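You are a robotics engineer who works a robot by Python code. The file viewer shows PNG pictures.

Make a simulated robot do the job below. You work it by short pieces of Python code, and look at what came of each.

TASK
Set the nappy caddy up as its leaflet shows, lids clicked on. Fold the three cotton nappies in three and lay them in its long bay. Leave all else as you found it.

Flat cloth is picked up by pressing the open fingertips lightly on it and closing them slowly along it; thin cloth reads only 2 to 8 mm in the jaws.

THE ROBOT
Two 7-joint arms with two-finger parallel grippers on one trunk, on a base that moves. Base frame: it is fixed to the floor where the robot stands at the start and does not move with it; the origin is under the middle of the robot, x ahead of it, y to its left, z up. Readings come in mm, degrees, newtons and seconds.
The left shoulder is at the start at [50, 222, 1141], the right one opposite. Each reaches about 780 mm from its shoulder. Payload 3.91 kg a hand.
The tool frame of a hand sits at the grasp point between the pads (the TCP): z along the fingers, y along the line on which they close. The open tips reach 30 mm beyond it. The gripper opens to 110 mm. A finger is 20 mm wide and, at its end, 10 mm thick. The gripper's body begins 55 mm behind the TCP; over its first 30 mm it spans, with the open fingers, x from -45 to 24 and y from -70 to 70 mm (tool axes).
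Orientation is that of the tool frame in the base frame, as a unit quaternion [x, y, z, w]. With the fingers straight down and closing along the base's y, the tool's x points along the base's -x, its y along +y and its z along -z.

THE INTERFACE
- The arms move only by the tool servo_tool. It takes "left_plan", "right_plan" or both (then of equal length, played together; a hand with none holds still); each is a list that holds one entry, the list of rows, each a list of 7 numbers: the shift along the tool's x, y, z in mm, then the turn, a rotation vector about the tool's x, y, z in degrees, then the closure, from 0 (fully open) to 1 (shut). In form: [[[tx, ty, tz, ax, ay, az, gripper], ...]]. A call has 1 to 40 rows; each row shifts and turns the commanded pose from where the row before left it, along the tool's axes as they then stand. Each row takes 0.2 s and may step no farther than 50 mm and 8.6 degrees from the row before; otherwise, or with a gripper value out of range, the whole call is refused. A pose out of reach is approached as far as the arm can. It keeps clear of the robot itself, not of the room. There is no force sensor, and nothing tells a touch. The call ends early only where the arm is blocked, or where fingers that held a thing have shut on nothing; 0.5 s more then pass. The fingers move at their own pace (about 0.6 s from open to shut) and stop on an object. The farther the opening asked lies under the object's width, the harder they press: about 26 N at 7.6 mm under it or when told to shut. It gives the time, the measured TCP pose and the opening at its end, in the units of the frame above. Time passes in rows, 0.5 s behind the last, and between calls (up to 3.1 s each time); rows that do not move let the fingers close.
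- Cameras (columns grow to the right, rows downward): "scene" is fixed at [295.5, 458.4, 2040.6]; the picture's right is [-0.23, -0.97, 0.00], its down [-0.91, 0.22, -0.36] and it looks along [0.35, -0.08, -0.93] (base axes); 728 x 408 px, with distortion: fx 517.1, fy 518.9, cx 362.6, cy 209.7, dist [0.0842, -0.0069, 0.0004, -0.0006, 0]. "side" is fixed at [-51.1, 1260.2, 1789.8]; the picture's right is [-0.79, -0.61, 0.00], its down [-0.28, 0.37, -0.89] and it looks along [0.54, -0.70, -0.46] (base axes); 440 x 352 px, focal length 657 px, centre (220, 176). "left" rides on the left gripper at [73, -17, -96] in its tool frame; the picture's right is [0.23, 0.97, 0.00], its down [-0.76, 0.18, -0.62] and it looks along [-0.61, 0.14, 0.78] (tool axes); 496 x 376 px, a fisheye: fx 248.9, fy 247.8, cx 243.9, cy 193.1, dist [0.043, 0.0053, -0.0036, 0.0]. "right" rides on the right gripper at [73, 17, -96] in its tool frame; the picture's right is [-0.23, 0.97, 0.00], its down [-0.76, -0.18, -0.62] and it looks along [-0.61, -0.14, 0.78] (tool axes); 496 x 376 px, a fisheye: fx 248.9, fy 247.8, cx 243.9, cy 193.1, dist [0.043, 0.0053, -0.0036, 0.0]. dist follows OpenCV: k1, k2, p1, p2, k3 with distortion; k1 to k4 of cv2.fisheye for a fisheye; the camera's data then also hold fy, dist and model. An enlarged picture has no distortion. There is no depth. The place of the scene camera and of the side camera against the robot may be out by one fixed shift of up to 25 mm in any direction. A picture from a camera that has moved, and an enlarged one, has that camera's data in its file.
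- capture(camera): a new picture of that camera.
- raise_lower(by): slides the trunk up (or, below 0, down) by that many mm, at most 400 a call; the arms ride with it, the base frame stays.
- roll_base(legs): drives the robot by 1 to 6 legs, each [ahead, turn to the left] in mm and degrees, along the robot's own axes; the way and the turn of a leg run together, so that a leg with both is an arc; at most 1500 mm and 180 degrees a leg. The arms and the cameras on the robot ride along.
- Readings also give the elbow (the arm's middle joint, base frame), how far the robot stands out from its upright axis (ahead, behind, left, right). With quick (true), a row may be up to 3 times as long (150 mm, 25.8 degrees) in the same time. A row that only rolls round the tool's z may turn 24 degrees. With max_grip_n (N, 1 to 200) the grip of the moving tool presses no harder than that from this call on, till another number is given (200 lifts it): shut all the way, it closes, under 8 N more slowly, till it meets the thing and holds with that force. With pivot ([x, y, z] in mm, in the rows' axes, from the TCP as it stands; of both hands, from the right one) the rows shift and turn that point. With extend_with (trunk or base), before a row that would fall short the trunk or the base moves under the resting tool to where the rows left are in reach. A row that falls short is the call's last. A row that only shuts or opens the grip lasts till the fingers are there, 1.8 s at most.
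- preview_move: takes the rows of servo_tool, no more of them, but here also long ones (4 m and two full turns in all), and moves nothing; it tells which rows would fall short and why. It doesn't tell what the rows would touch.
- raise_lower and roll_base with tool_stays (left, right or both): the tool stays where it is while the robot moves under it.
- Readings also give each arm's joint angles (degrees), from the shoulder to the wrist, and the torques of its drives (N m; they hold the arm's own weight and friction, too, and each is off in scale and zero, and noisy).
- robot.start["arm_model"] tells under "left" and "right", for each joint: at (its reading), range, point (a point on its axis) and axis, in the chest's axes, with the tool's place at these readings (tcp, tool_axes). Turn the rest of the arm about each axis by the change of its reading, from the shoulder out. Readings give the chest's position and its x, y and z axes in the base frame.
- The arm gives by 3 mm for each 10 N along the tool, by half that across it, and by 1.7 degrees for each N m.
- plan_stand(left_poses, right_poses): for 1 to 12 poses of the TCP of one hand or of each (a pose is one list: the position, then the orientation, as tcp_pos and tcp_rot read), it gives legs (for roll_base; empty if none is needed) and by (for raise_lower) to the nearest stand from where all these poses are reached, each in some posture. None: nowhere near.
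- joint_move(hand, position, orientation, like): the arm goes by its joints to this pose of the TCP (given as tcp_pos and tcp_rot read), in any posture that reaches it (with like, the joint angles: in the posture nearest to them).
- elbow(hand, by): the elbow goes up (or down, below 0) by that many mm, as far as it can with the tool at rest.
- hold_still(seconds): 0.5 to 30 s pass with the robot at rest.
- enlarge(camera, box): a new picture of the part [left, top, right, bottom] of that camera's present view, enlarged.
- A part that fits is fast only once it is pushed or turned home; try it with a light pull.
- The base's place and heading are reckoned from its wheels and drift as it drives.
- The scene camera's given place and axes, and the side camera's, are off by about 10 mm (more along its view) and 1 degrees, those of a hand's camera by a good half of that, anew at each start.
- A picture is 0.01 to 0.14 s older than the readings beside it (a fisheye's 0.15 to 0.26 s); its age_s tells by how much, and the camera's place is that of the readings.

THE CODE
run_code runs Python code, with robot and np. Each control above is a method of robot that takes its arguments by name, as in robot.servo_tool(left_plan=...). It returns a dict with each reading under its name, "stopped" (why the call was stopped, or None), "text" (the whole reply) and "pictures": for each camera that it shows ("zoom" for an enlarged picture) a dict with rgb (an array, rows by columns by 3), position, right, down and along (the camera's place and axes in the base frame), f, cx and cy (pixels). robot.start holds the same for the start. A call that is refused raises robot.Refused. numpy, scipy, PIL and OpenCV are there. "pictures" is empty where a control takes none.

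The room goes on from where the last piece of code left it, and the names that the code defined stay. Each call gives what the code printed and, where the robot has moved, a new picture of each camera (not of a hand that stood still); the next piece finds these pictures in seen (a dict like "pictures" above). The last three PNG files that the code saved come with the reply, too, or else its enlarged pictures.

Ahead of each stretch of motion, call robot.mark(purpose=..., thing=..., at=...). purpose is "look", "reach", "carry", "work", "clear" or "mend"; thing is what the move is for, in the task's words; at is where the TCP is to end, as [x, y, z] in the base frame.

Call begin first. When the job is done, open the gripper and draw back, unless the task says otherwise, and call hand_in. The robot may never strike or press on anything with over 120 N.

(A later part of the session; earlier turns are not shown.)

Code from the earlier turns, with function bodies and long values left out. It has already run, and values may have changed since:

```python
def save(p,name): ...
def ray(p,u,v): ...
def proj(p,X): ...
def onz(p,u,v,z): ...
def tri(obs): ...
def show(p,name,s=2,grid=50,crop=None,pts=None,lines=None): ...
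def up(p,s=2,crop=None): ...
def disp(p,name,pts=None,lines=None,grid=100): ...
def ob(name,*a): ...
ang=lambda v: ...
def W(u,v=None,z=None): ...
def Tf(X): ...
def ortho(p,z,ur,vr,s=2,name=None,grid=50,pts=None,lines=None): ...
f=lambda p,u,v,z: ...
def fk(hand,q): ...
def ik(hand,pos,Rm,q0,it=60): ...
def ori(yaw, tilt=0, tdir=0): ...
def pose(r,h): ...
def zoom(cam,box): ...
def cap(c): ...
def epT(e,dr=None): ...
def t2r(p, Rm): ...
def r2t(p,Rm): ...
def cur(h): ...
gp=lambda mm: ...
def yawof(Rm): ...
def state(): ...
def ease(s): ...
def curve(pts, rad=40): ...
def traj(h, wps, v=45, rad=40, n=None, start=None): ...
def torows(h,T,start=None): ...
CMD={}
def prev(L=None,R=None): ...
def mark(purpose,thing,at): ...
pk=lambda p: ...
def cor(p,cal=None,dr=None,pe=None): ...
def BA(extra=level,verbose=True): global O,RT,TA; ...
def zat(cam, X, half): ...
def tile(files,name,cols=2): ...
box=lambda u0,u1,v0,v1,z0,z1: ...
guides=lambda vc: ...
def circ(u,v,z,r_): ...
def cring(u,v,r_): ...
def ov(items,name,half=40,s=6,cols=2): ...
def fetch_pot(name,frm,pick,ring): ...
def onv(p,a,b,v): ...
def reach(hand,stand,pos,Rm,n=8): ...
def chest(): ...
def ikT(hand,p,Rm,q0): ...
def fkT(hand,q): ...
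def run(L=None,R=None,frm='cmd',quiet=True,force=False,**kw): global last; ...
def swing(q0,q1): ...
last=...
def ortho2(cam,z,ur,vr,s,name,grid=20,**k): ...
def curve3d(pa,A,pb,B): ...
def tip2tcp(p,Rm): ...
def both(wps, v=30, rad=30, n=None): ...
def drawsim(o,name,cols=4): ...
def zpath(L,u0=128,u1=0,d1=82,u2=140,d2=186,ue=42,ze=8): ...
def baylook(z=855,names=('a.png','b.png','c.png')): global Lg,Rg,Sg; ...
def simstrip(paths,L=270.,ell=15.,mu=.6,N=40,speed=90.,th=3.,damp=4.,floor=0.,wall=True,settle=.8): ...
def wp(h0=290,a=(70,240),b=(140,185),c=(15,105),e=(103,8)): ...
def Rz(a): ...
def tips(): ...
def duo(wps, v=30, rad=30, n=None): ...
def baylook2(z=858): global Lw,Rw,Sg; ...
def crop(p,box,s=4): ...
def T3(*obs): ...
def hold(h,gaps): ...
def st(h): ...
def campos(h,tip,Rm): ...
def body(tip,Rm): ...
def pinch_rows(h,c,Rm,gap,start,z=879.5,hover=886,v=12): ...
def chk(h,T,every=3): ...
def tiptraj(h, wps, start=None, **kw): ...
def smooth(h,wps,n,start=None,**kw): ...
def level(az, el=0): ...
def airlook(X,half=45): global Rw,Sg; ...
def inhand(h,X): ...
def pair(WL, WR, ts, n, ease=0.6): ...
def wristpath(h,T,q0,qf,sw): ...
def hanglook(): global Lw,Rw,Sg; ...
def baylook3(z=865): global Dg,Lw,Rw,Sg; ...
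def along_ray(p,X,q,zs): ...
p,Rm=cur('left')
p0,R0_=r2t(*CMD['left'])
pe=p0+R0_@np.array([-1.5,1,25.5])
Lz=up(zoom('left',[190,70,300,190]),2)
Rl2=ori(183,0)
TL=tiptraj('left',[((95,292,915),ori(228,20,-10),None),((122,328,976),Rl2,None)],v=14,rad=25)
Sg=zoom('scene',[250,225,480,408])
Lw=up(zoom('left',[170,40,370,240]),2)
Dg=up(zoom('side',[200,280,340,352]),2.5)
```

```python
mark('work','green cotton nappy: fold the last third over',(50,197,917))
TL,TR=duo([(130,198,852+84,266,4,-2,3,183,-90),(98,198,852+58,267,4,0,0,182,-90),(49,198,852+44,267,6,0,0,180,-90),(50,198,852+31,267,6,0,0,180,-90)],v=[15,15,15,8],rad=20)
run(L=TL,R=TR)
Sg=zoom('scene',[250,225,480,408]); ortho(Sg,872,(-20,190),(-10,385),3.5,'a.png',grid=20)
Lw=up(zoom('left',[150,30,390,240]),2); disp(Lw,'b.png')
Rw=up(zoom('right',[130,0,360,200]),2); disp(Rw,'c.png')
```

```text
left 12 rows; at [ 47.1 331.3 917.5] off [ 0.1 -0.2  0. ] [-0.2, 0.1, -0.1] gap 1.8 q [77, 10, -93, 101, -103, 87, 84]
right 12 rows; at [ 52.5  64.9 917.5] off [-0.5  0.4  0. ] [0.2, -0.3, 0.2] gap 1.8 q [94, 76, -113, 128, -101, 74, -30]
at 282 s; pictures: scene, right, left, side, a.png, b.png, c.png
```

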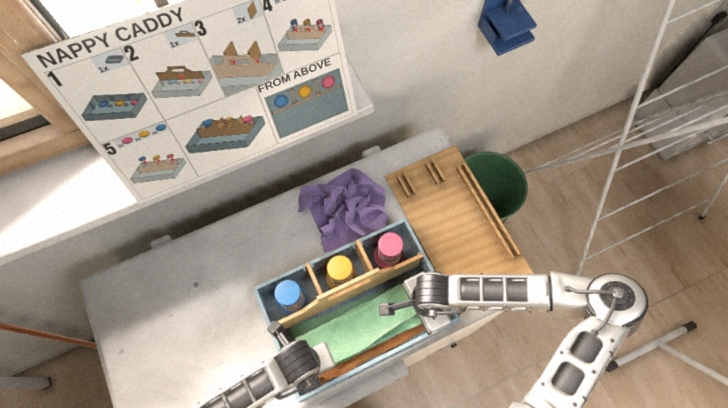

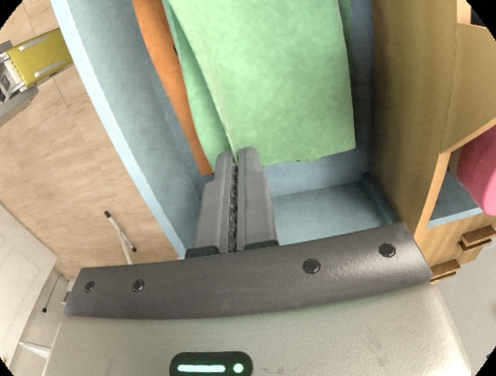

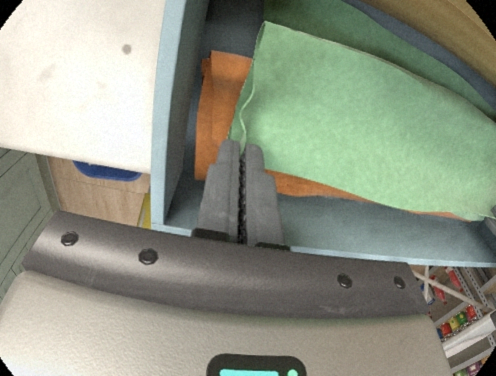

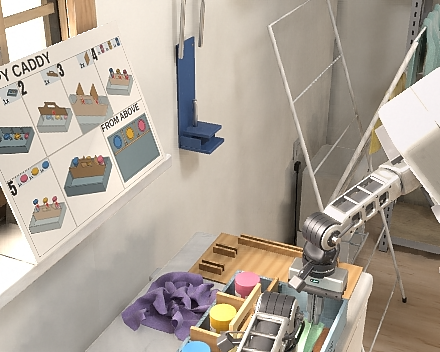

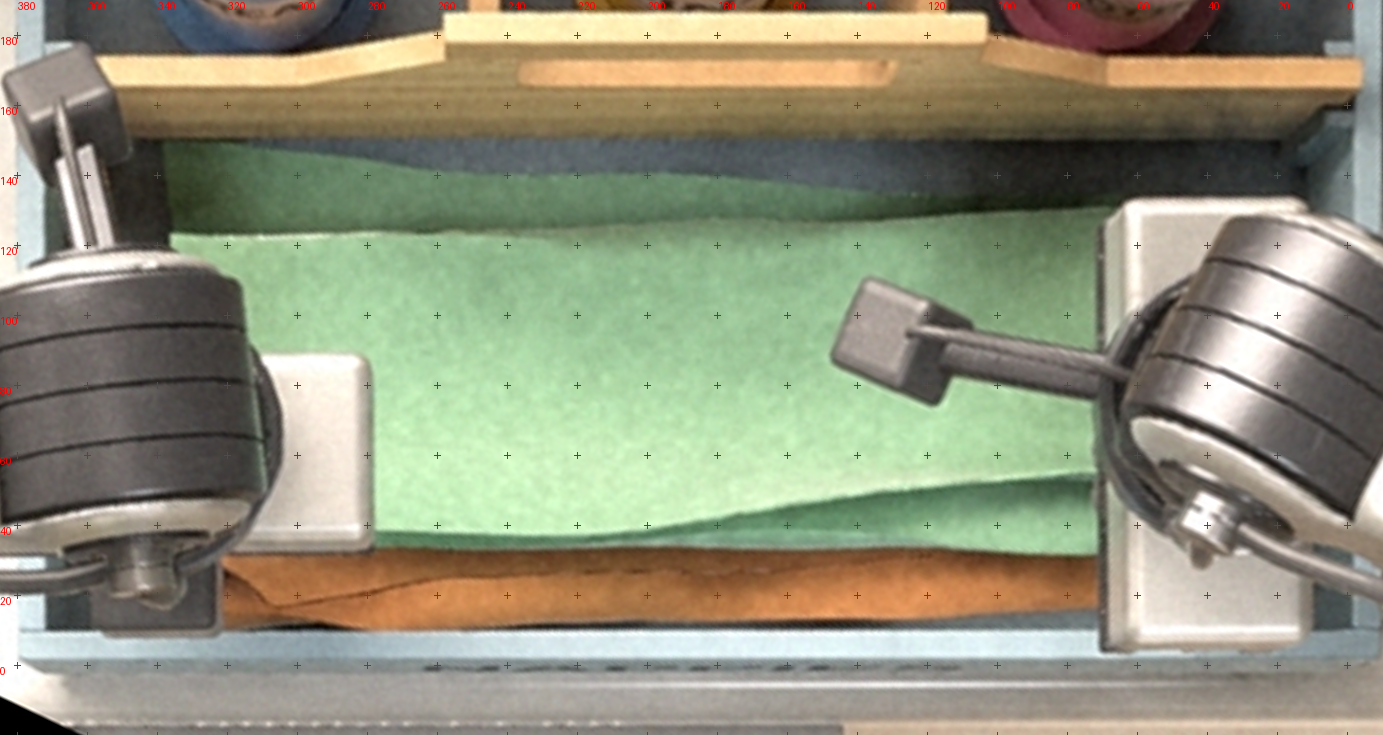

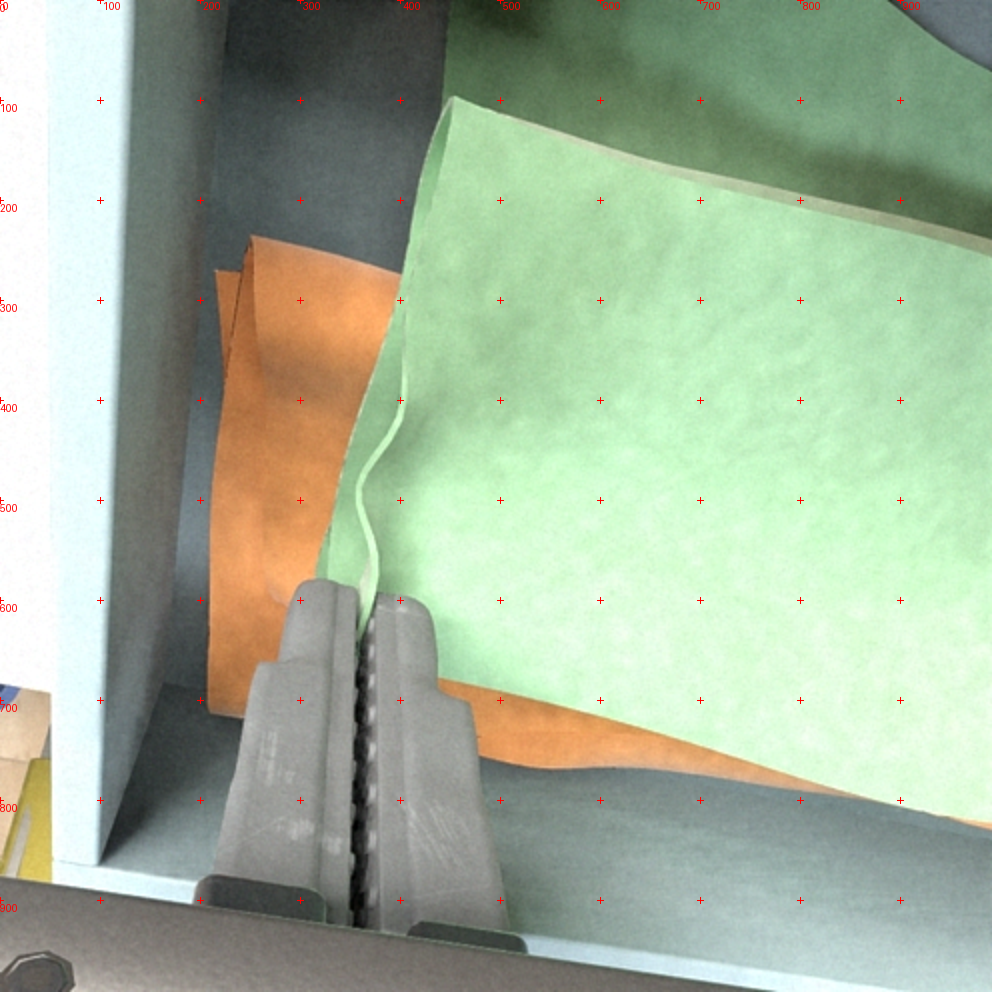

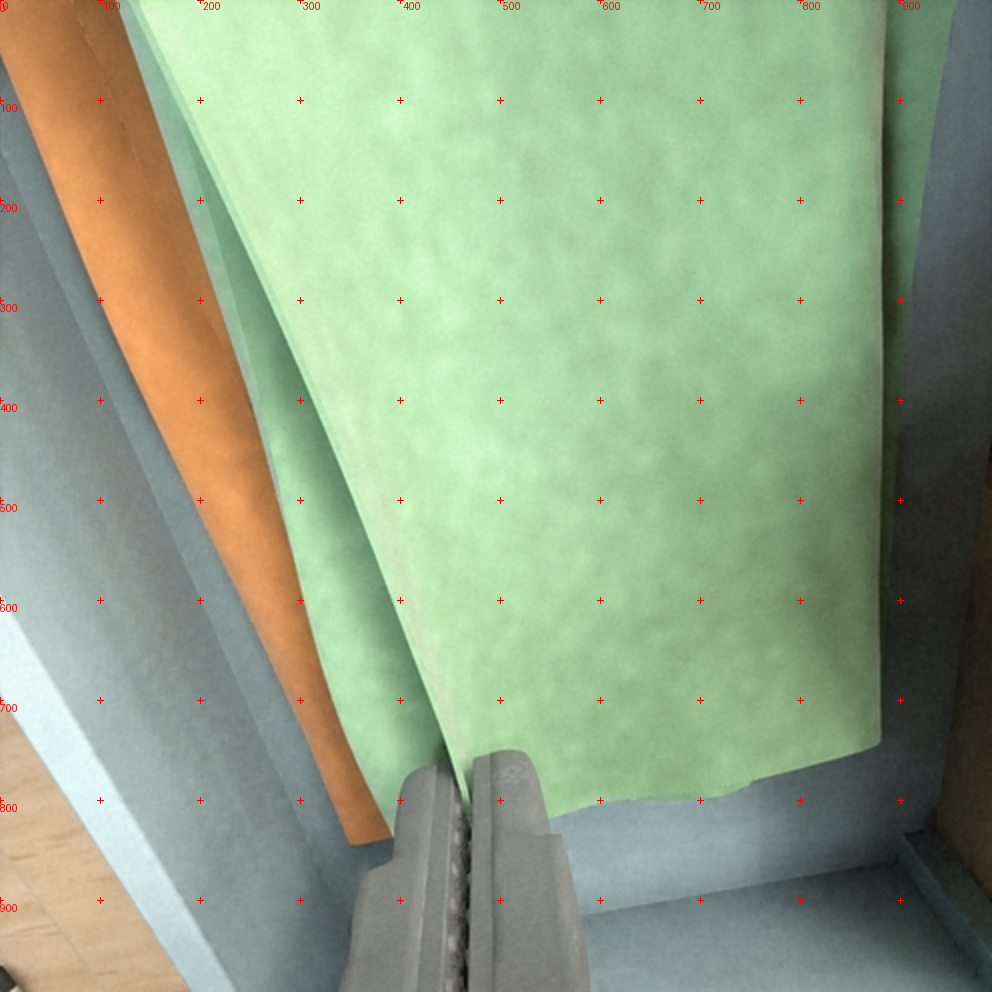

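```python
mark('clear','green cotton nappy',(200,95,1085))
TL=hold('left',[12,20]); TR=hold('right',[12,24])
pl,Rl=TL[-1][:2]; pr,Rr_=TR[-1][:2]
TR+=traj('right',[(pr+[-4,0,45],None,24),((80,70,1050),ori(-95,0),27),((215,100,1085),ori(-120,0),27)],v=[22,40,40],rad=40,start=(pr,Rr_,gp(24)))
TL+=traj('left',[(pl+[0,2,45],None,20),((50,370,1010),ori(170,5),30),((60,450,1060),ori(150,15,-40),45)],v=[22,30,30],n=len(TR)-2,rad=40,start=(pl,Rl,gp(20)))
run(L=TL,R=TR)
Sg=zoom('scene',[250,225,480,408]); ortho(Sg,872,(-20,190),(-10,385),3.5,'a.png',grid=20)
Rw=up(zoom('right',[170,0,440,200]),2); disp(Rw,'c.png')
Dg=up(zoom('side',[110,255,230,345]),2.5); disp(Dg,'b.png')
```

```text
left 12 rows; at [  59.8  450.5 1060.4] off [-0.2  0.5  0.4] [0.1, -0.3, -0.2] gap 43.2 q [89, 40, -78, 122, -93, 88, 44]
right 12 rows; at [ 214.4  100.1 1085.3] off [-0.6  0.1  0.3] [0.0, 0.3, 0.0] gap 26.6 q [108, 50, -100, 88, -79, 94, -16]
at 285 s; pictures: scene, right, left, side, a.png, c.png, b.png
```

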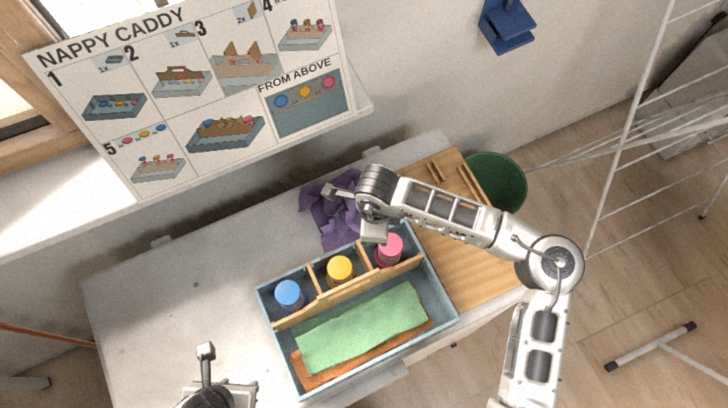

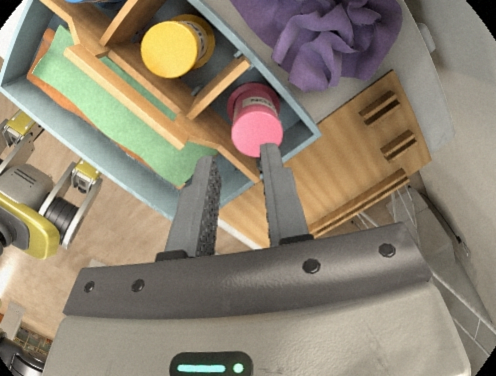

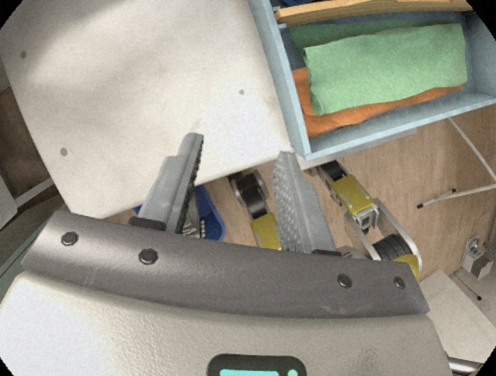

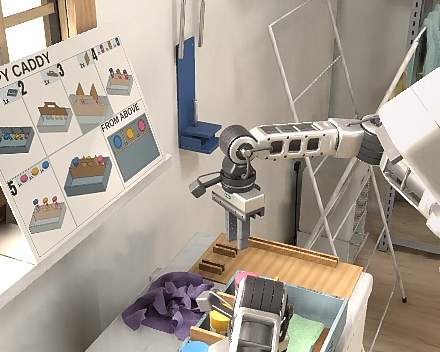

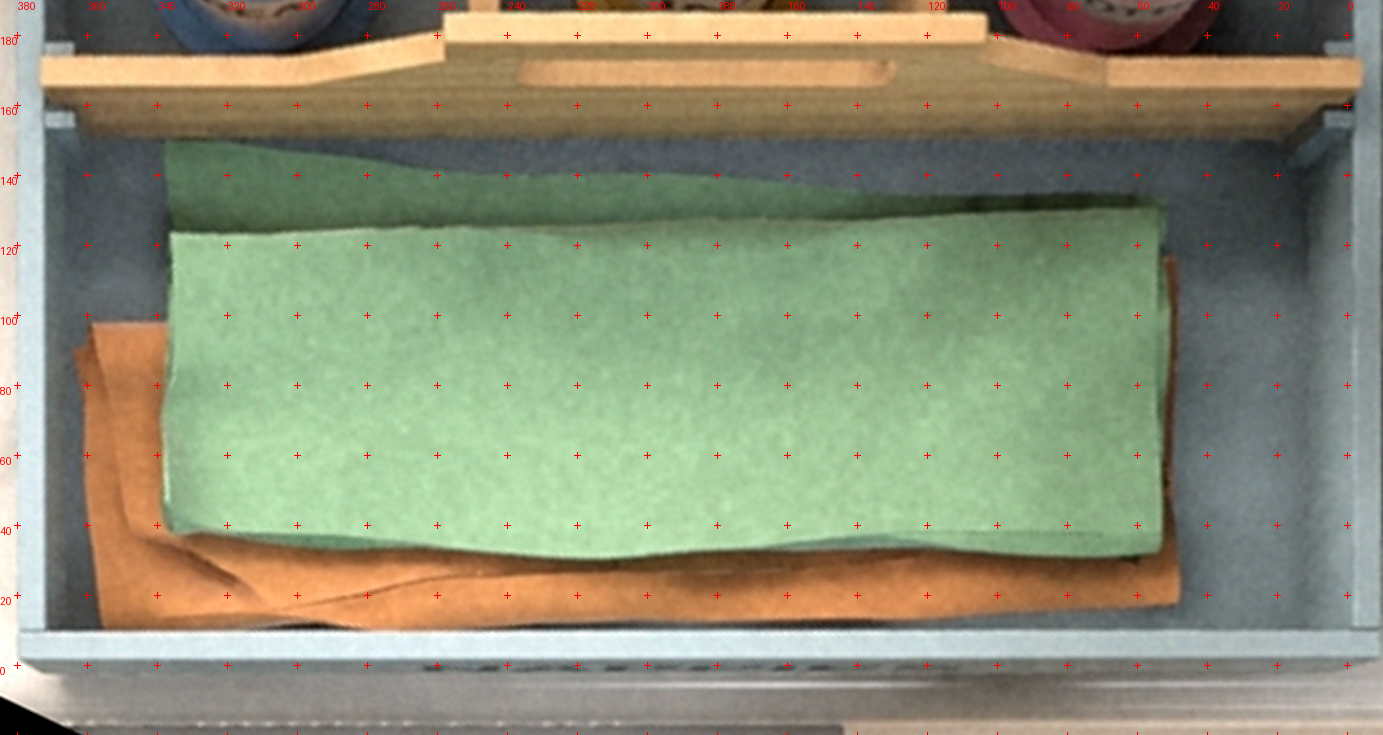

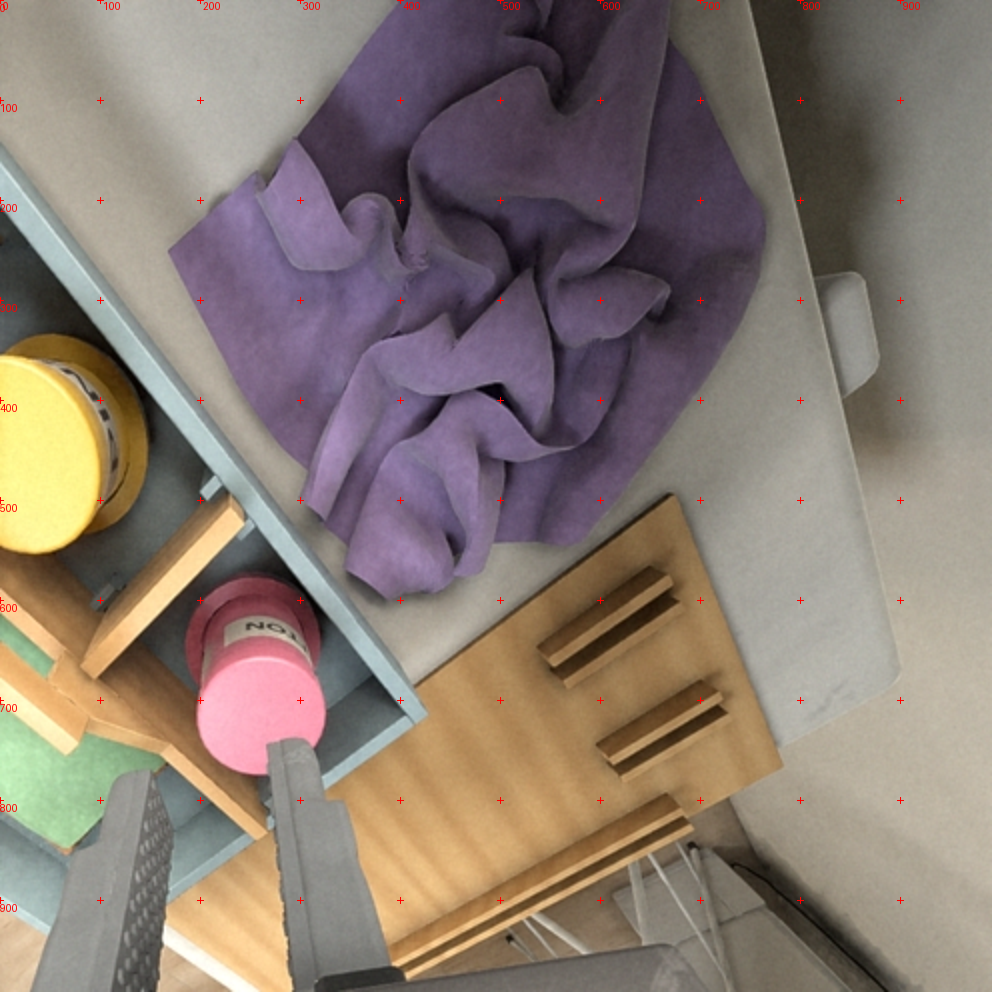

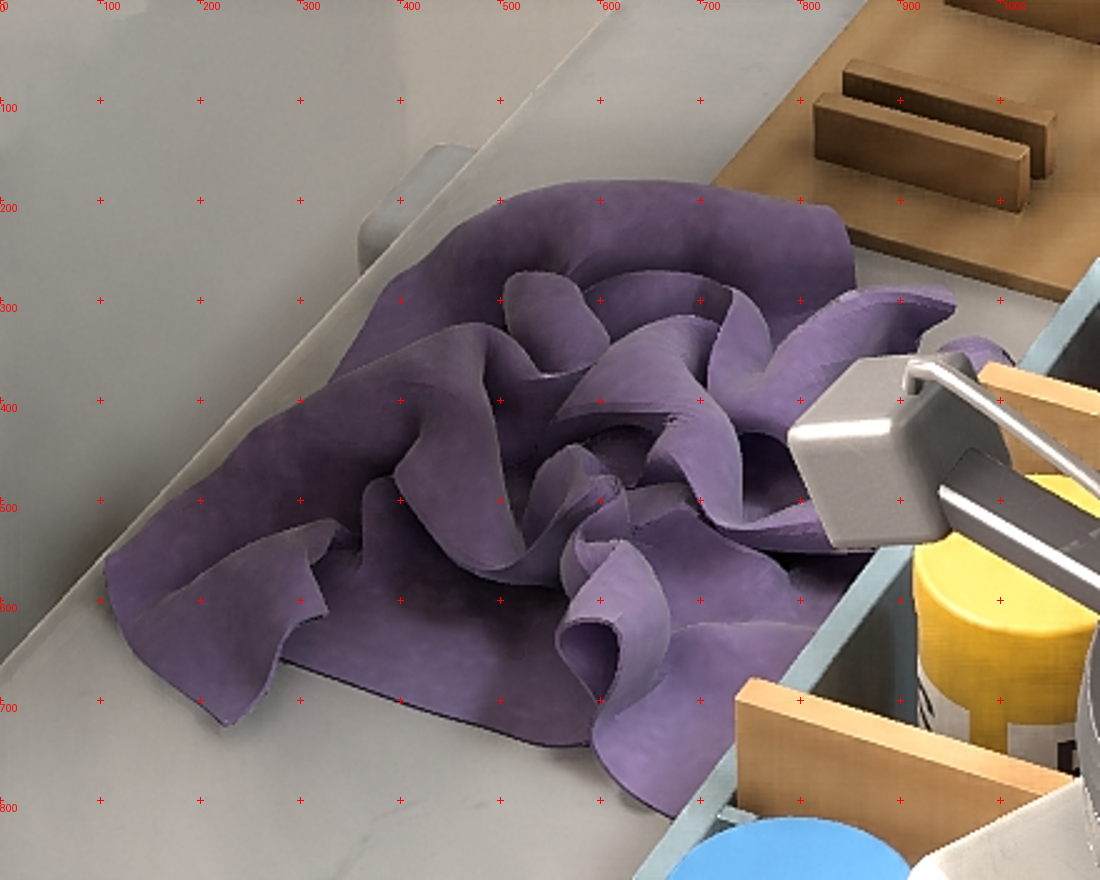

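```python
print('A',f(Rw,168,250,848),f(Rw,240,395,848),f(Rw,255,172,848))
Sz_=up(zat('scene',(290,190,850),26),1.5); disp(Sz_,'a.png')
Rp=ori(-6,0)
TR=tiptraj('right',[((270,165,1020),ori(-55,0),30),((291,186,930),Rp,30),((291,186,870),Rp,30)],v=35,rad=40); chk('right',TR,4)
T2=tiptraj('right',[((300,190,920),ori(-6,25,90),None),((325,200,1050),ori(-6,60,90),None),((300,300,1220),ori(-6,75,90),None),((240,450,1310),ori(-6,80,90),None)],v=35,start=TR[-1])
q=np.array(last['right_joint angles'])
for i,t in enumerate(TR+T2):
    q,e=ikT('right',t[0],t[1],q)
    if i>=len(TR) and i%2==0: print(i,np.round(q).astype(int).tolist(),round(e,1))
print(body((291,186,847),Rp),campos('right',(291,186,847),Rp))
```

```text
A [279.3 198.2 848. ] [269.4 145.9 848. ] [317.5 190.2 848. ]
right 0 [108, 50, -100, 87, -79, 94, -19] 0.0
right 4 [104, 43, -99, 80, -80, 92, -49] 0.0
right 8 [100, 36, -98, 72, -81, 91, -82] 0.0
right 12 [94, 31, -99, 65, -84, 86, -114] 0.0
right 16 [86, 27, -100, 58, -87, 78, -135] 0.0
right 17 [84, 26, -100, 57, -87, 76, -136] 0.1
18 [84, 28, -99, 58, -86, 76, -137] 0.0
20 [83, 35, -91, 59, -76, 73, -146] 0.0
22 [81, 38, -83, 55, -64, 75, -155] 0.0
24 [80, 38, -75, 47, -53, 79, -163] 0.0
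26 [81, 38, -69, 45, -45, 81, -163] 0.0
28 [83, 38, -67, 52, -43, 78, -156] 0.0
30 [86, 36, -65, 56, -40, 74, -150] 0.0
32 [89, 34, -64, 61, -40, 67, -143] 0.0
34 [91, 30, -65, 66, -42, 59, -137] 0.0
36 [95, 25, -66, 68, -43, 53, -131] 0.0
[[328. 112. 936.]
 [343. 251. 936.]
 [260. 119. 936.]
 [274. 258. 936.]] [220.2 210.5 977.5]
at 285 s; pictures: a.png
```

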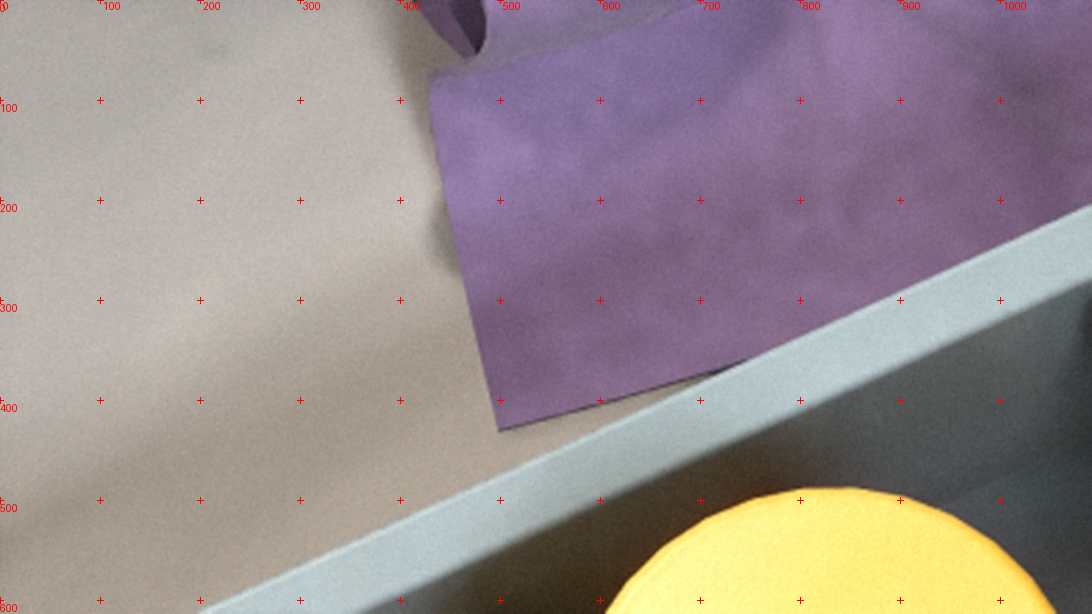

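```python
print(state())
print(tips())
```

```text
<lambda> (p, u, v, z)
left [  59.8  450.5 1060.4] yaw 150.1 z-axis [0.203, -0.166, -0.965] gap 43.2 q [89.2, 39.9, -78.1, 122.2, -93.1, 87.6, 44.4] tq [10.37, 0.98, 5.64, -0.7, -0.12, -0.21, -0.05]
right [ 214.4  100.1 1085.3] yaw -120.0 z-axis [-0.005, 0.0, -1.0] gap 26.6 q [107.9, 50.5, -100.2, 87.6, -78.7, 94.3, -15.9] tq [12.19, -3.26, 6.05, -3.59, -0.12, 0.0, 0.08]
t 284.9 chest [67.4, 441.7, 1191.2] stopped None
None
{'left': (array([  66.8,  444.3, 1026.7]), array([[ 0.8, -0.5,  0.2],
       [-0.5, -0.9, -0.2],
       [ 0.3,  0. , -1. ]])), 'right': (array([ 215. ,  100. , 1050.5]), array([[ 0.5,  0.9,  0. ],
       [ 0.9, -0.5, -0. ],
       [ 0. , -0. , -1. ]]))}
at 285 s; pictures: none, as the robot has not moved
```

```python
Sg=zat('scene',(350,120,850),70); print(Sg['rgb'].shape)
ortho(Sg,850,(230,480),(-30,280),3,'a.png',grid=20)
Sd=zat('side',(350,120,850),60); disp(up(Sd,1.5),'b.png')
disp(up(cap('scene'),1.5),'c.png')
```

```text
(409, 728, 3)
at 285 s; pictures: a.png, b.png, c.png
```

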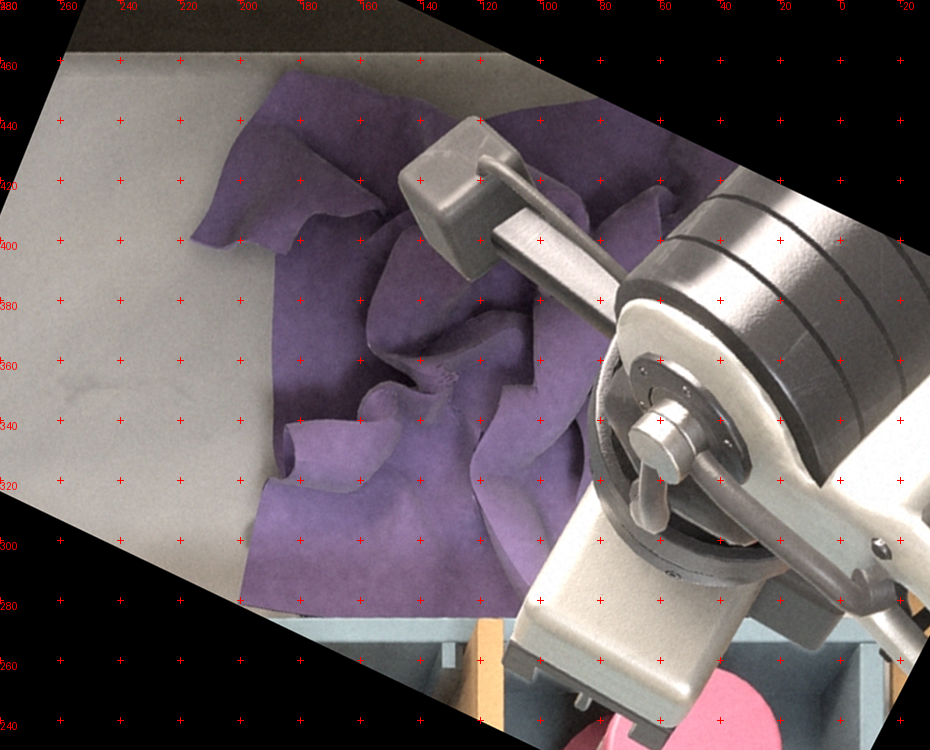

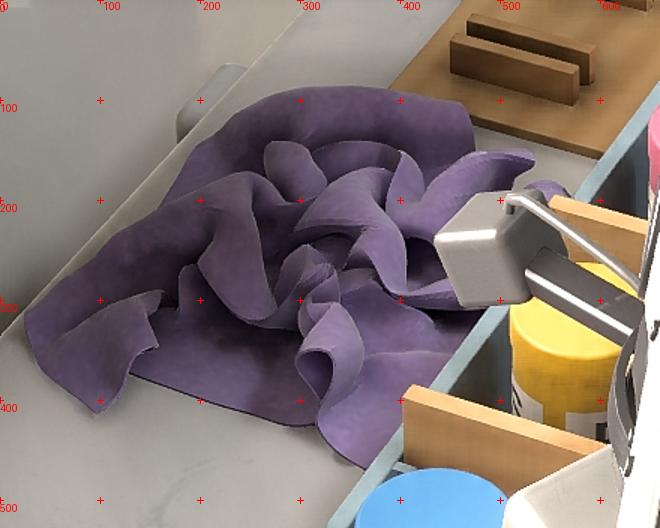

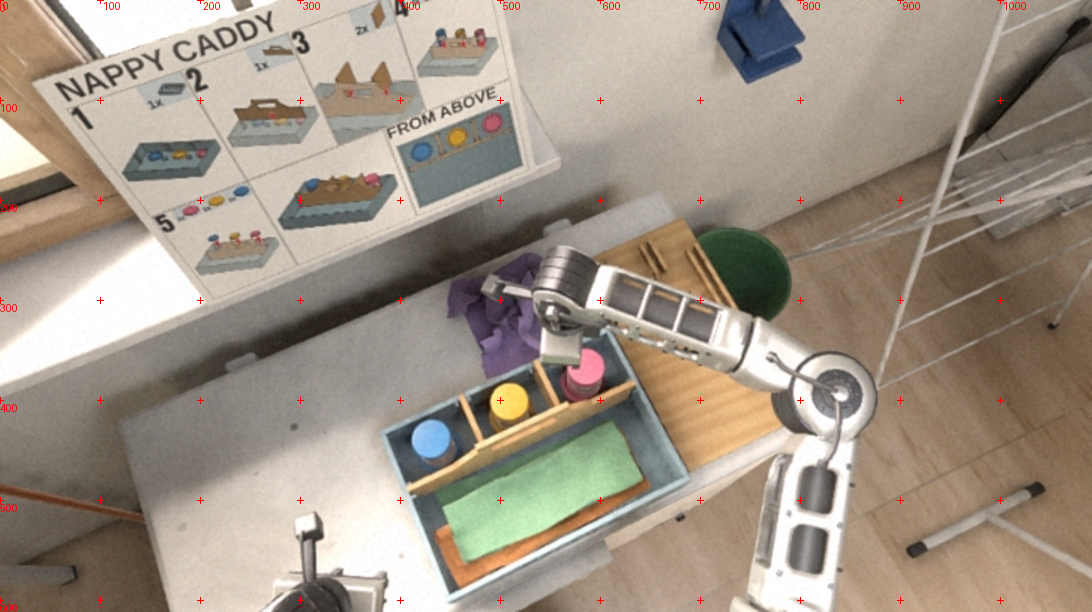

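```python
Rp=ori(-6,0)
TR=tiptraj('right',[((270,165,1020),ori(-55,0),30),((291,186,930),Rp,30),((291,186,868),Rp,30)],v=35,rad=40)
print(len(TR)); chk('right',TR,4)
mark('reach','purple nappy corner',(291,186,880))
run(R=TR)
Rw=up(zoom('right',[130,20,360,230]),2); 
pts=None
disp(Rw,'c.png')
Sg=zat('scene',(300,170,850),50); disp(Sg,'a.png')
Sd=zat('side',(300,170,860),40); disp(up(Sd,1.5),'b.png')
```

```text
18
right 0 [108, 50, -100, 87, -79, 94, -19] 0.0
right 4 [104, 43, -99, 80, -80, 92, -49] 0.0
right 8 [100, 36, -98, 72, -81, 91, -82] 0.0
right 12 [94, 31, -99, 65, -84, 86, -115] 0.0
right 16 [85, 27, -100, 58, -87, 77, -135] 0.0
right 17 [84, 26, -100, 57, -87, 76, -136] 0.1
right 18 rows; at [290.8 186.5 902.1] off [-0.2  0.5 -0.4] [-0.0, 0.0, -0.0] gap 29.9 q [84, 26, -101, 57, -87, 76, -136]
at 289 s; pictures: scene, right, side, c.png, a.png, b.png
```

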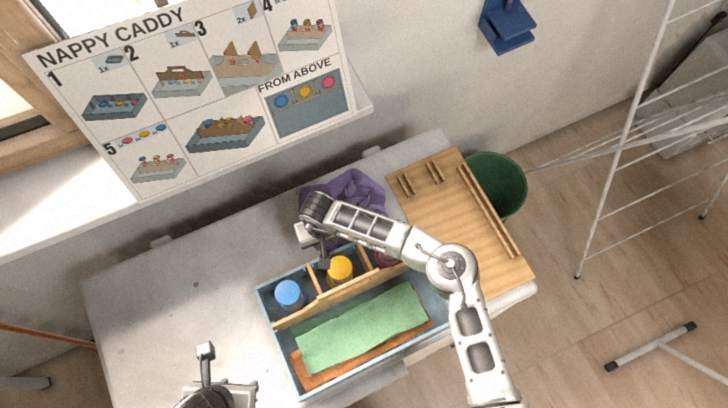

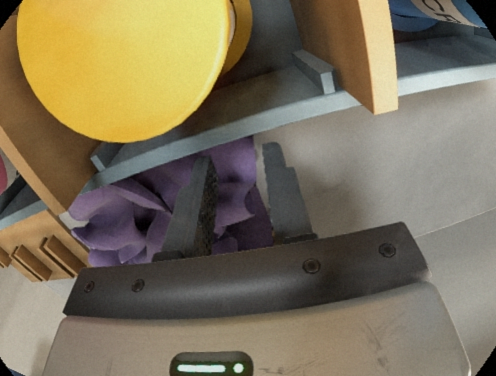

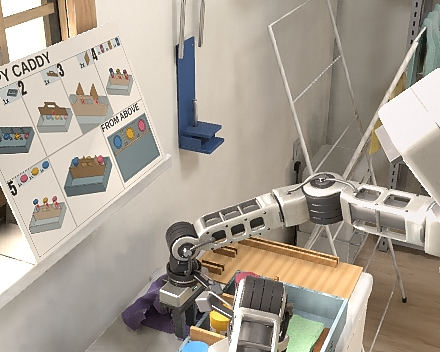

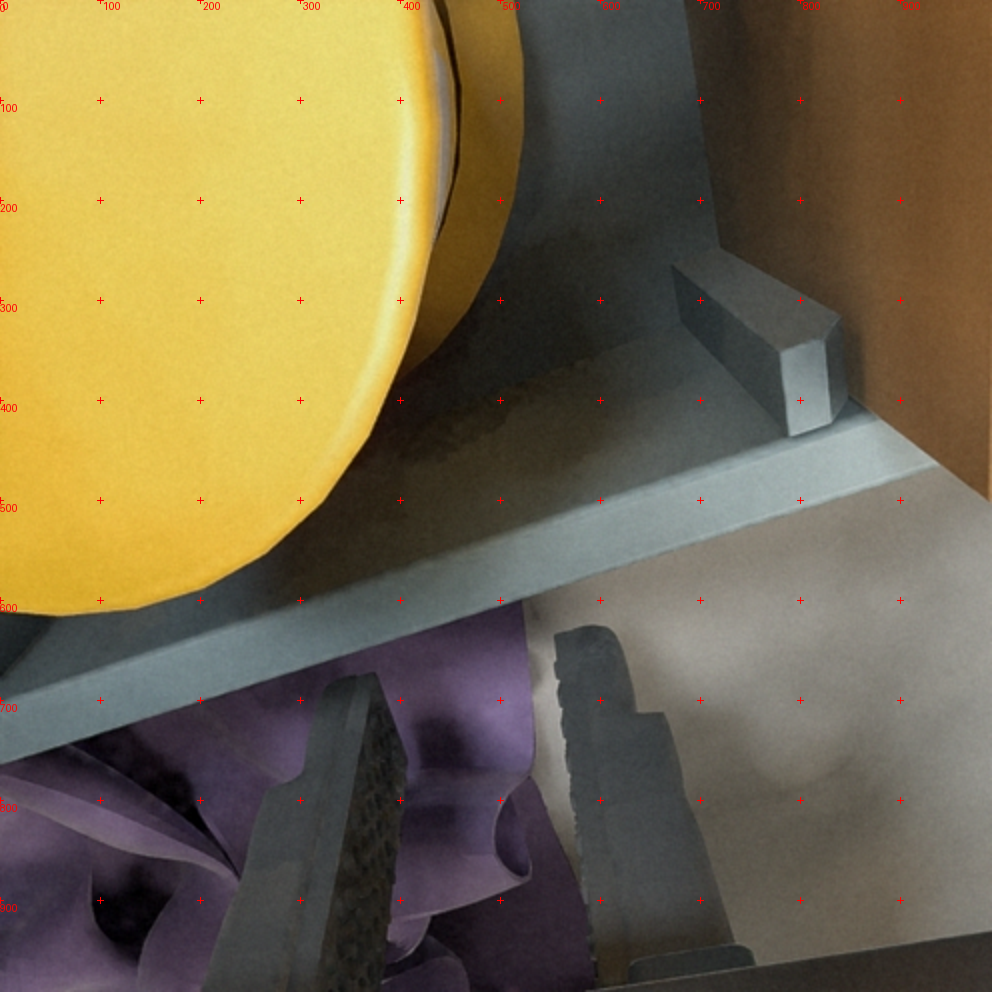

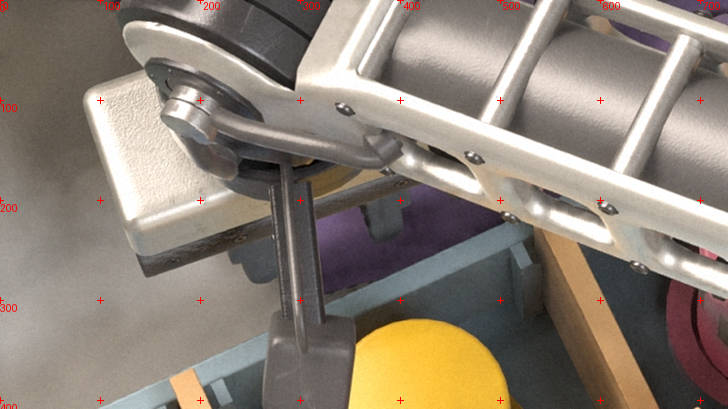

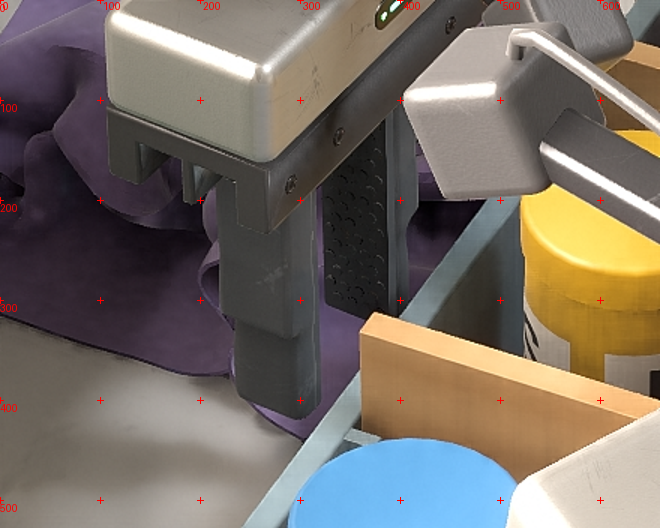

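```python
for x,y in[(522,602),(530,680),(535,750),(580,860)]: print(f(Rw,x,y,848))
print(np.round(campos('right',(291,186,845),Rp)))
print(body((291,186,845),Rp))
pts=[(291+a,186+b,847) for a in(-10,10) for b in(-25,-15,15,25)]
print(np.round(proj(cor(Rw),W(np.array(pts,float)))))
```

```text
[286.8 197.1 848. ]
[303.8 193.3 848. ]
[321.  189.1 848. ]
[355.8 189.6 848. ]
[220. 211. 976.]
[[328. 112. 934.]
 [343. 251. 934.]
 [260. 119. 934.]
 [274. 258. 934.]]
[[340. 630.]
 [386. 615.]
 [532. 567.]
 [583. 550.]
 [381. 711.]
 [424. 698.]
 [562. 655.]
 [609. 641.]]
at 289 s; pictures: none, as the robot has not moved
```

```python
import linecache
mark('reach','purple cotton nappy: near-left corner',(290,185,879.5))
T1=pinch_rows('right',(290,185),Rp,29,st('right'),hover=887)
run(R=T1)
Rw=up(zoom('right',[170,70,320,220]),2); disp(Rw,'b.png')
mark('work','purple cotton nappy: pinch its corner',(290,185,879.5))
run(R=hold('right',[25,21,17,13,9,5,0,0,0]))
Rw=up(zoom('right',[170,70,320,220]),2); disp(Rw,'c.png')
Sd=zat('side',(300,180,860),30); disp(up(Sd,1.5),'a.png')
```

```text
right 6 rows; at [289.6 185.7 881.5] off [-0.4  0.7  2. ] [-0.0, -0.1, -0.2] gap 29.9 q [82, 25, -101, 55, -87, 74, -136]
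right 9 rows; at [289.7 186.  881.5] off [-0.3  1.   2. ] [-0.1, -0.3, 0.1] gap 6.1 q [82, 26, -101, 56, -88, 74, -136]
at 298 s; pictures: scene, right, side, b.png, c.png, a.png
```

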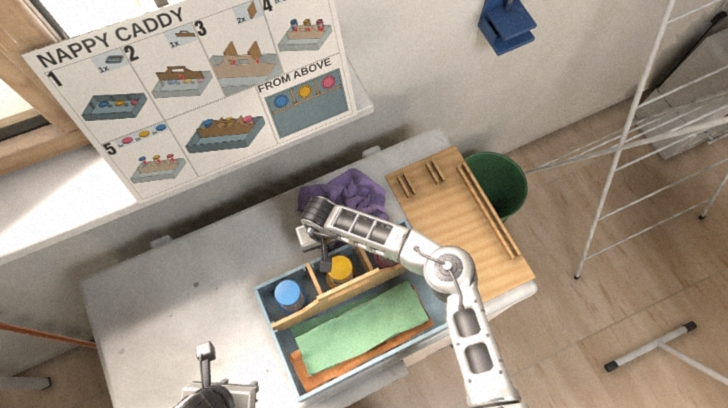

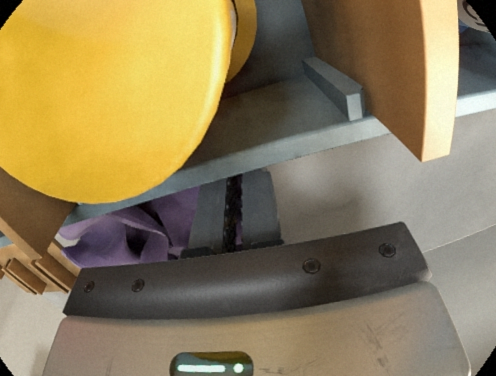

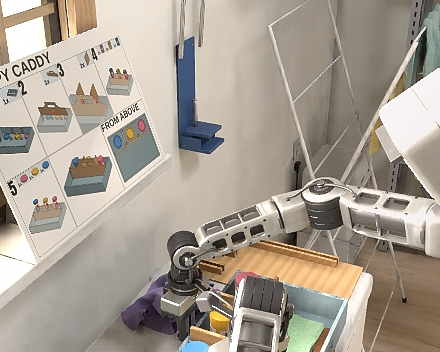

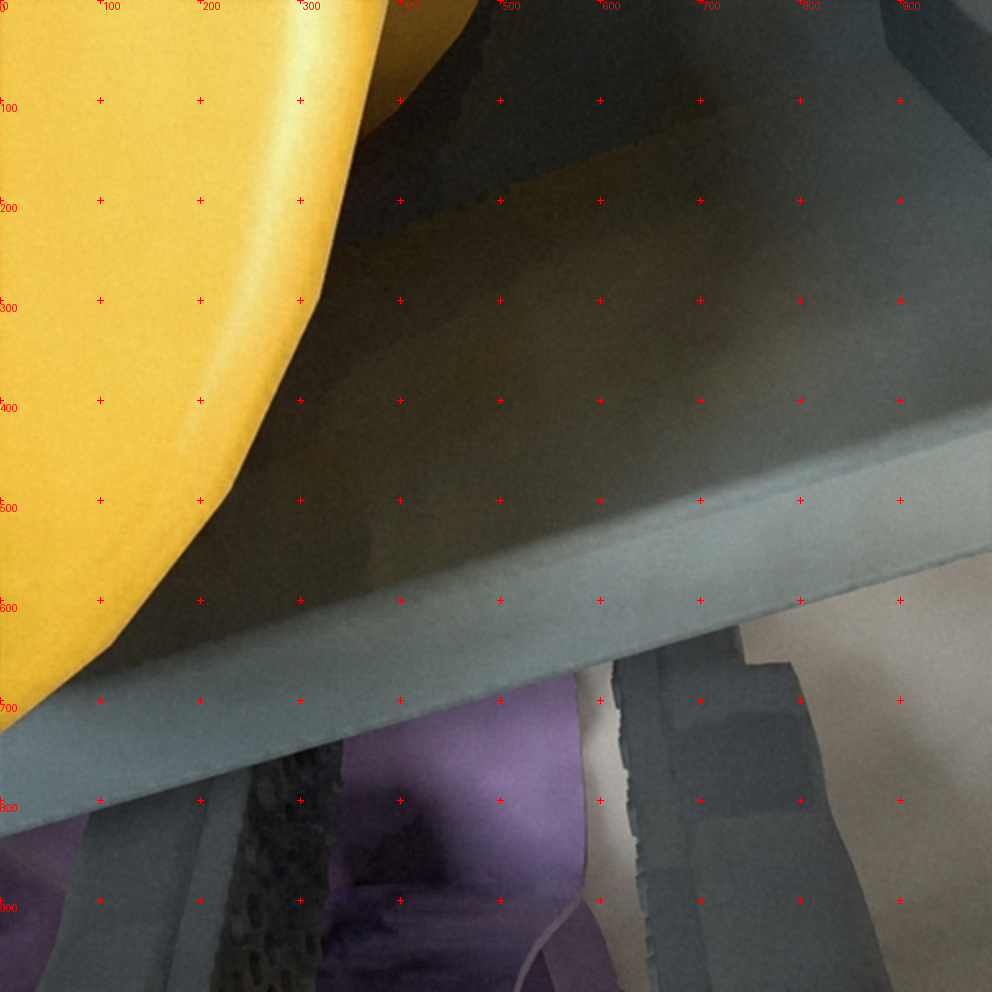

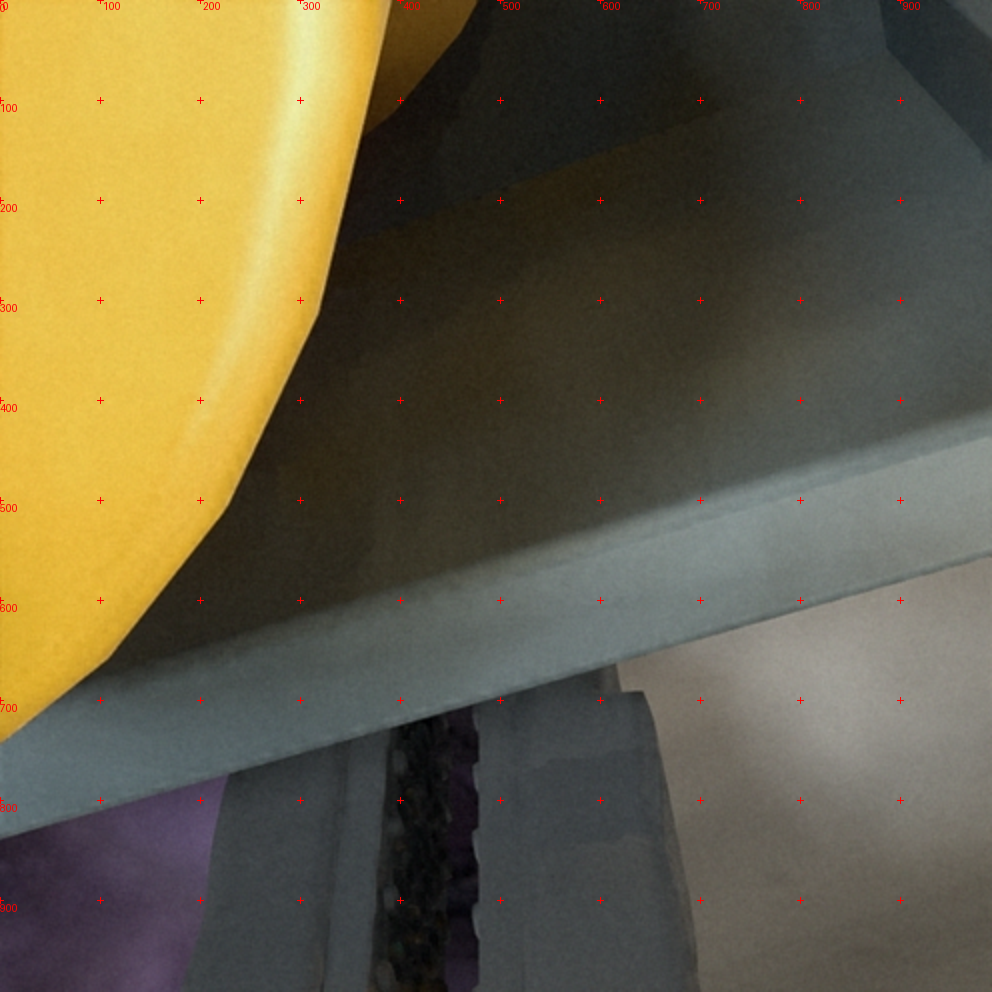

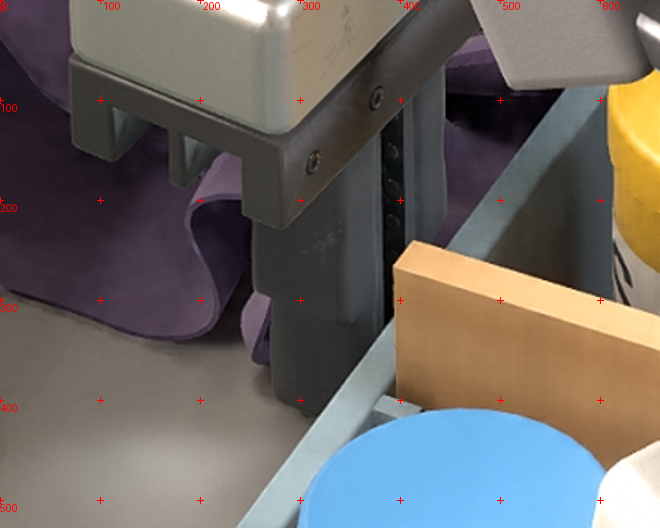

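```python
mark('carry','purple cotton nappy: lift its corner',(293,186,925))
p0,R0_=r2t(*CMD['right'])
TR=[(p0+[0,0,dz],R0_,1.) for dz in (1,2,3.5,6,10,17)]+[(p0+[1,0,28],R0_,1.),(p0+[3,1,42],R0_,1.)]
run(R=TR)
Rw=up(zoom('right',[170,70,320,220]),2); disp(Rw,'c.png')
Sd=zat('side',(300,180,880),30); disp(up(Sd,1.5),'a.png')
```

```text
right 8 rows; at [292.4 187.1 921.5] off [-0.6  1.1  0. ] [-0.0, -0.2, 0.1] gap 2.2 q [86, 27, -100, 58, -87, 78, -135]
at 300 s; pictures: scene, right, side, c.png, a.png
```

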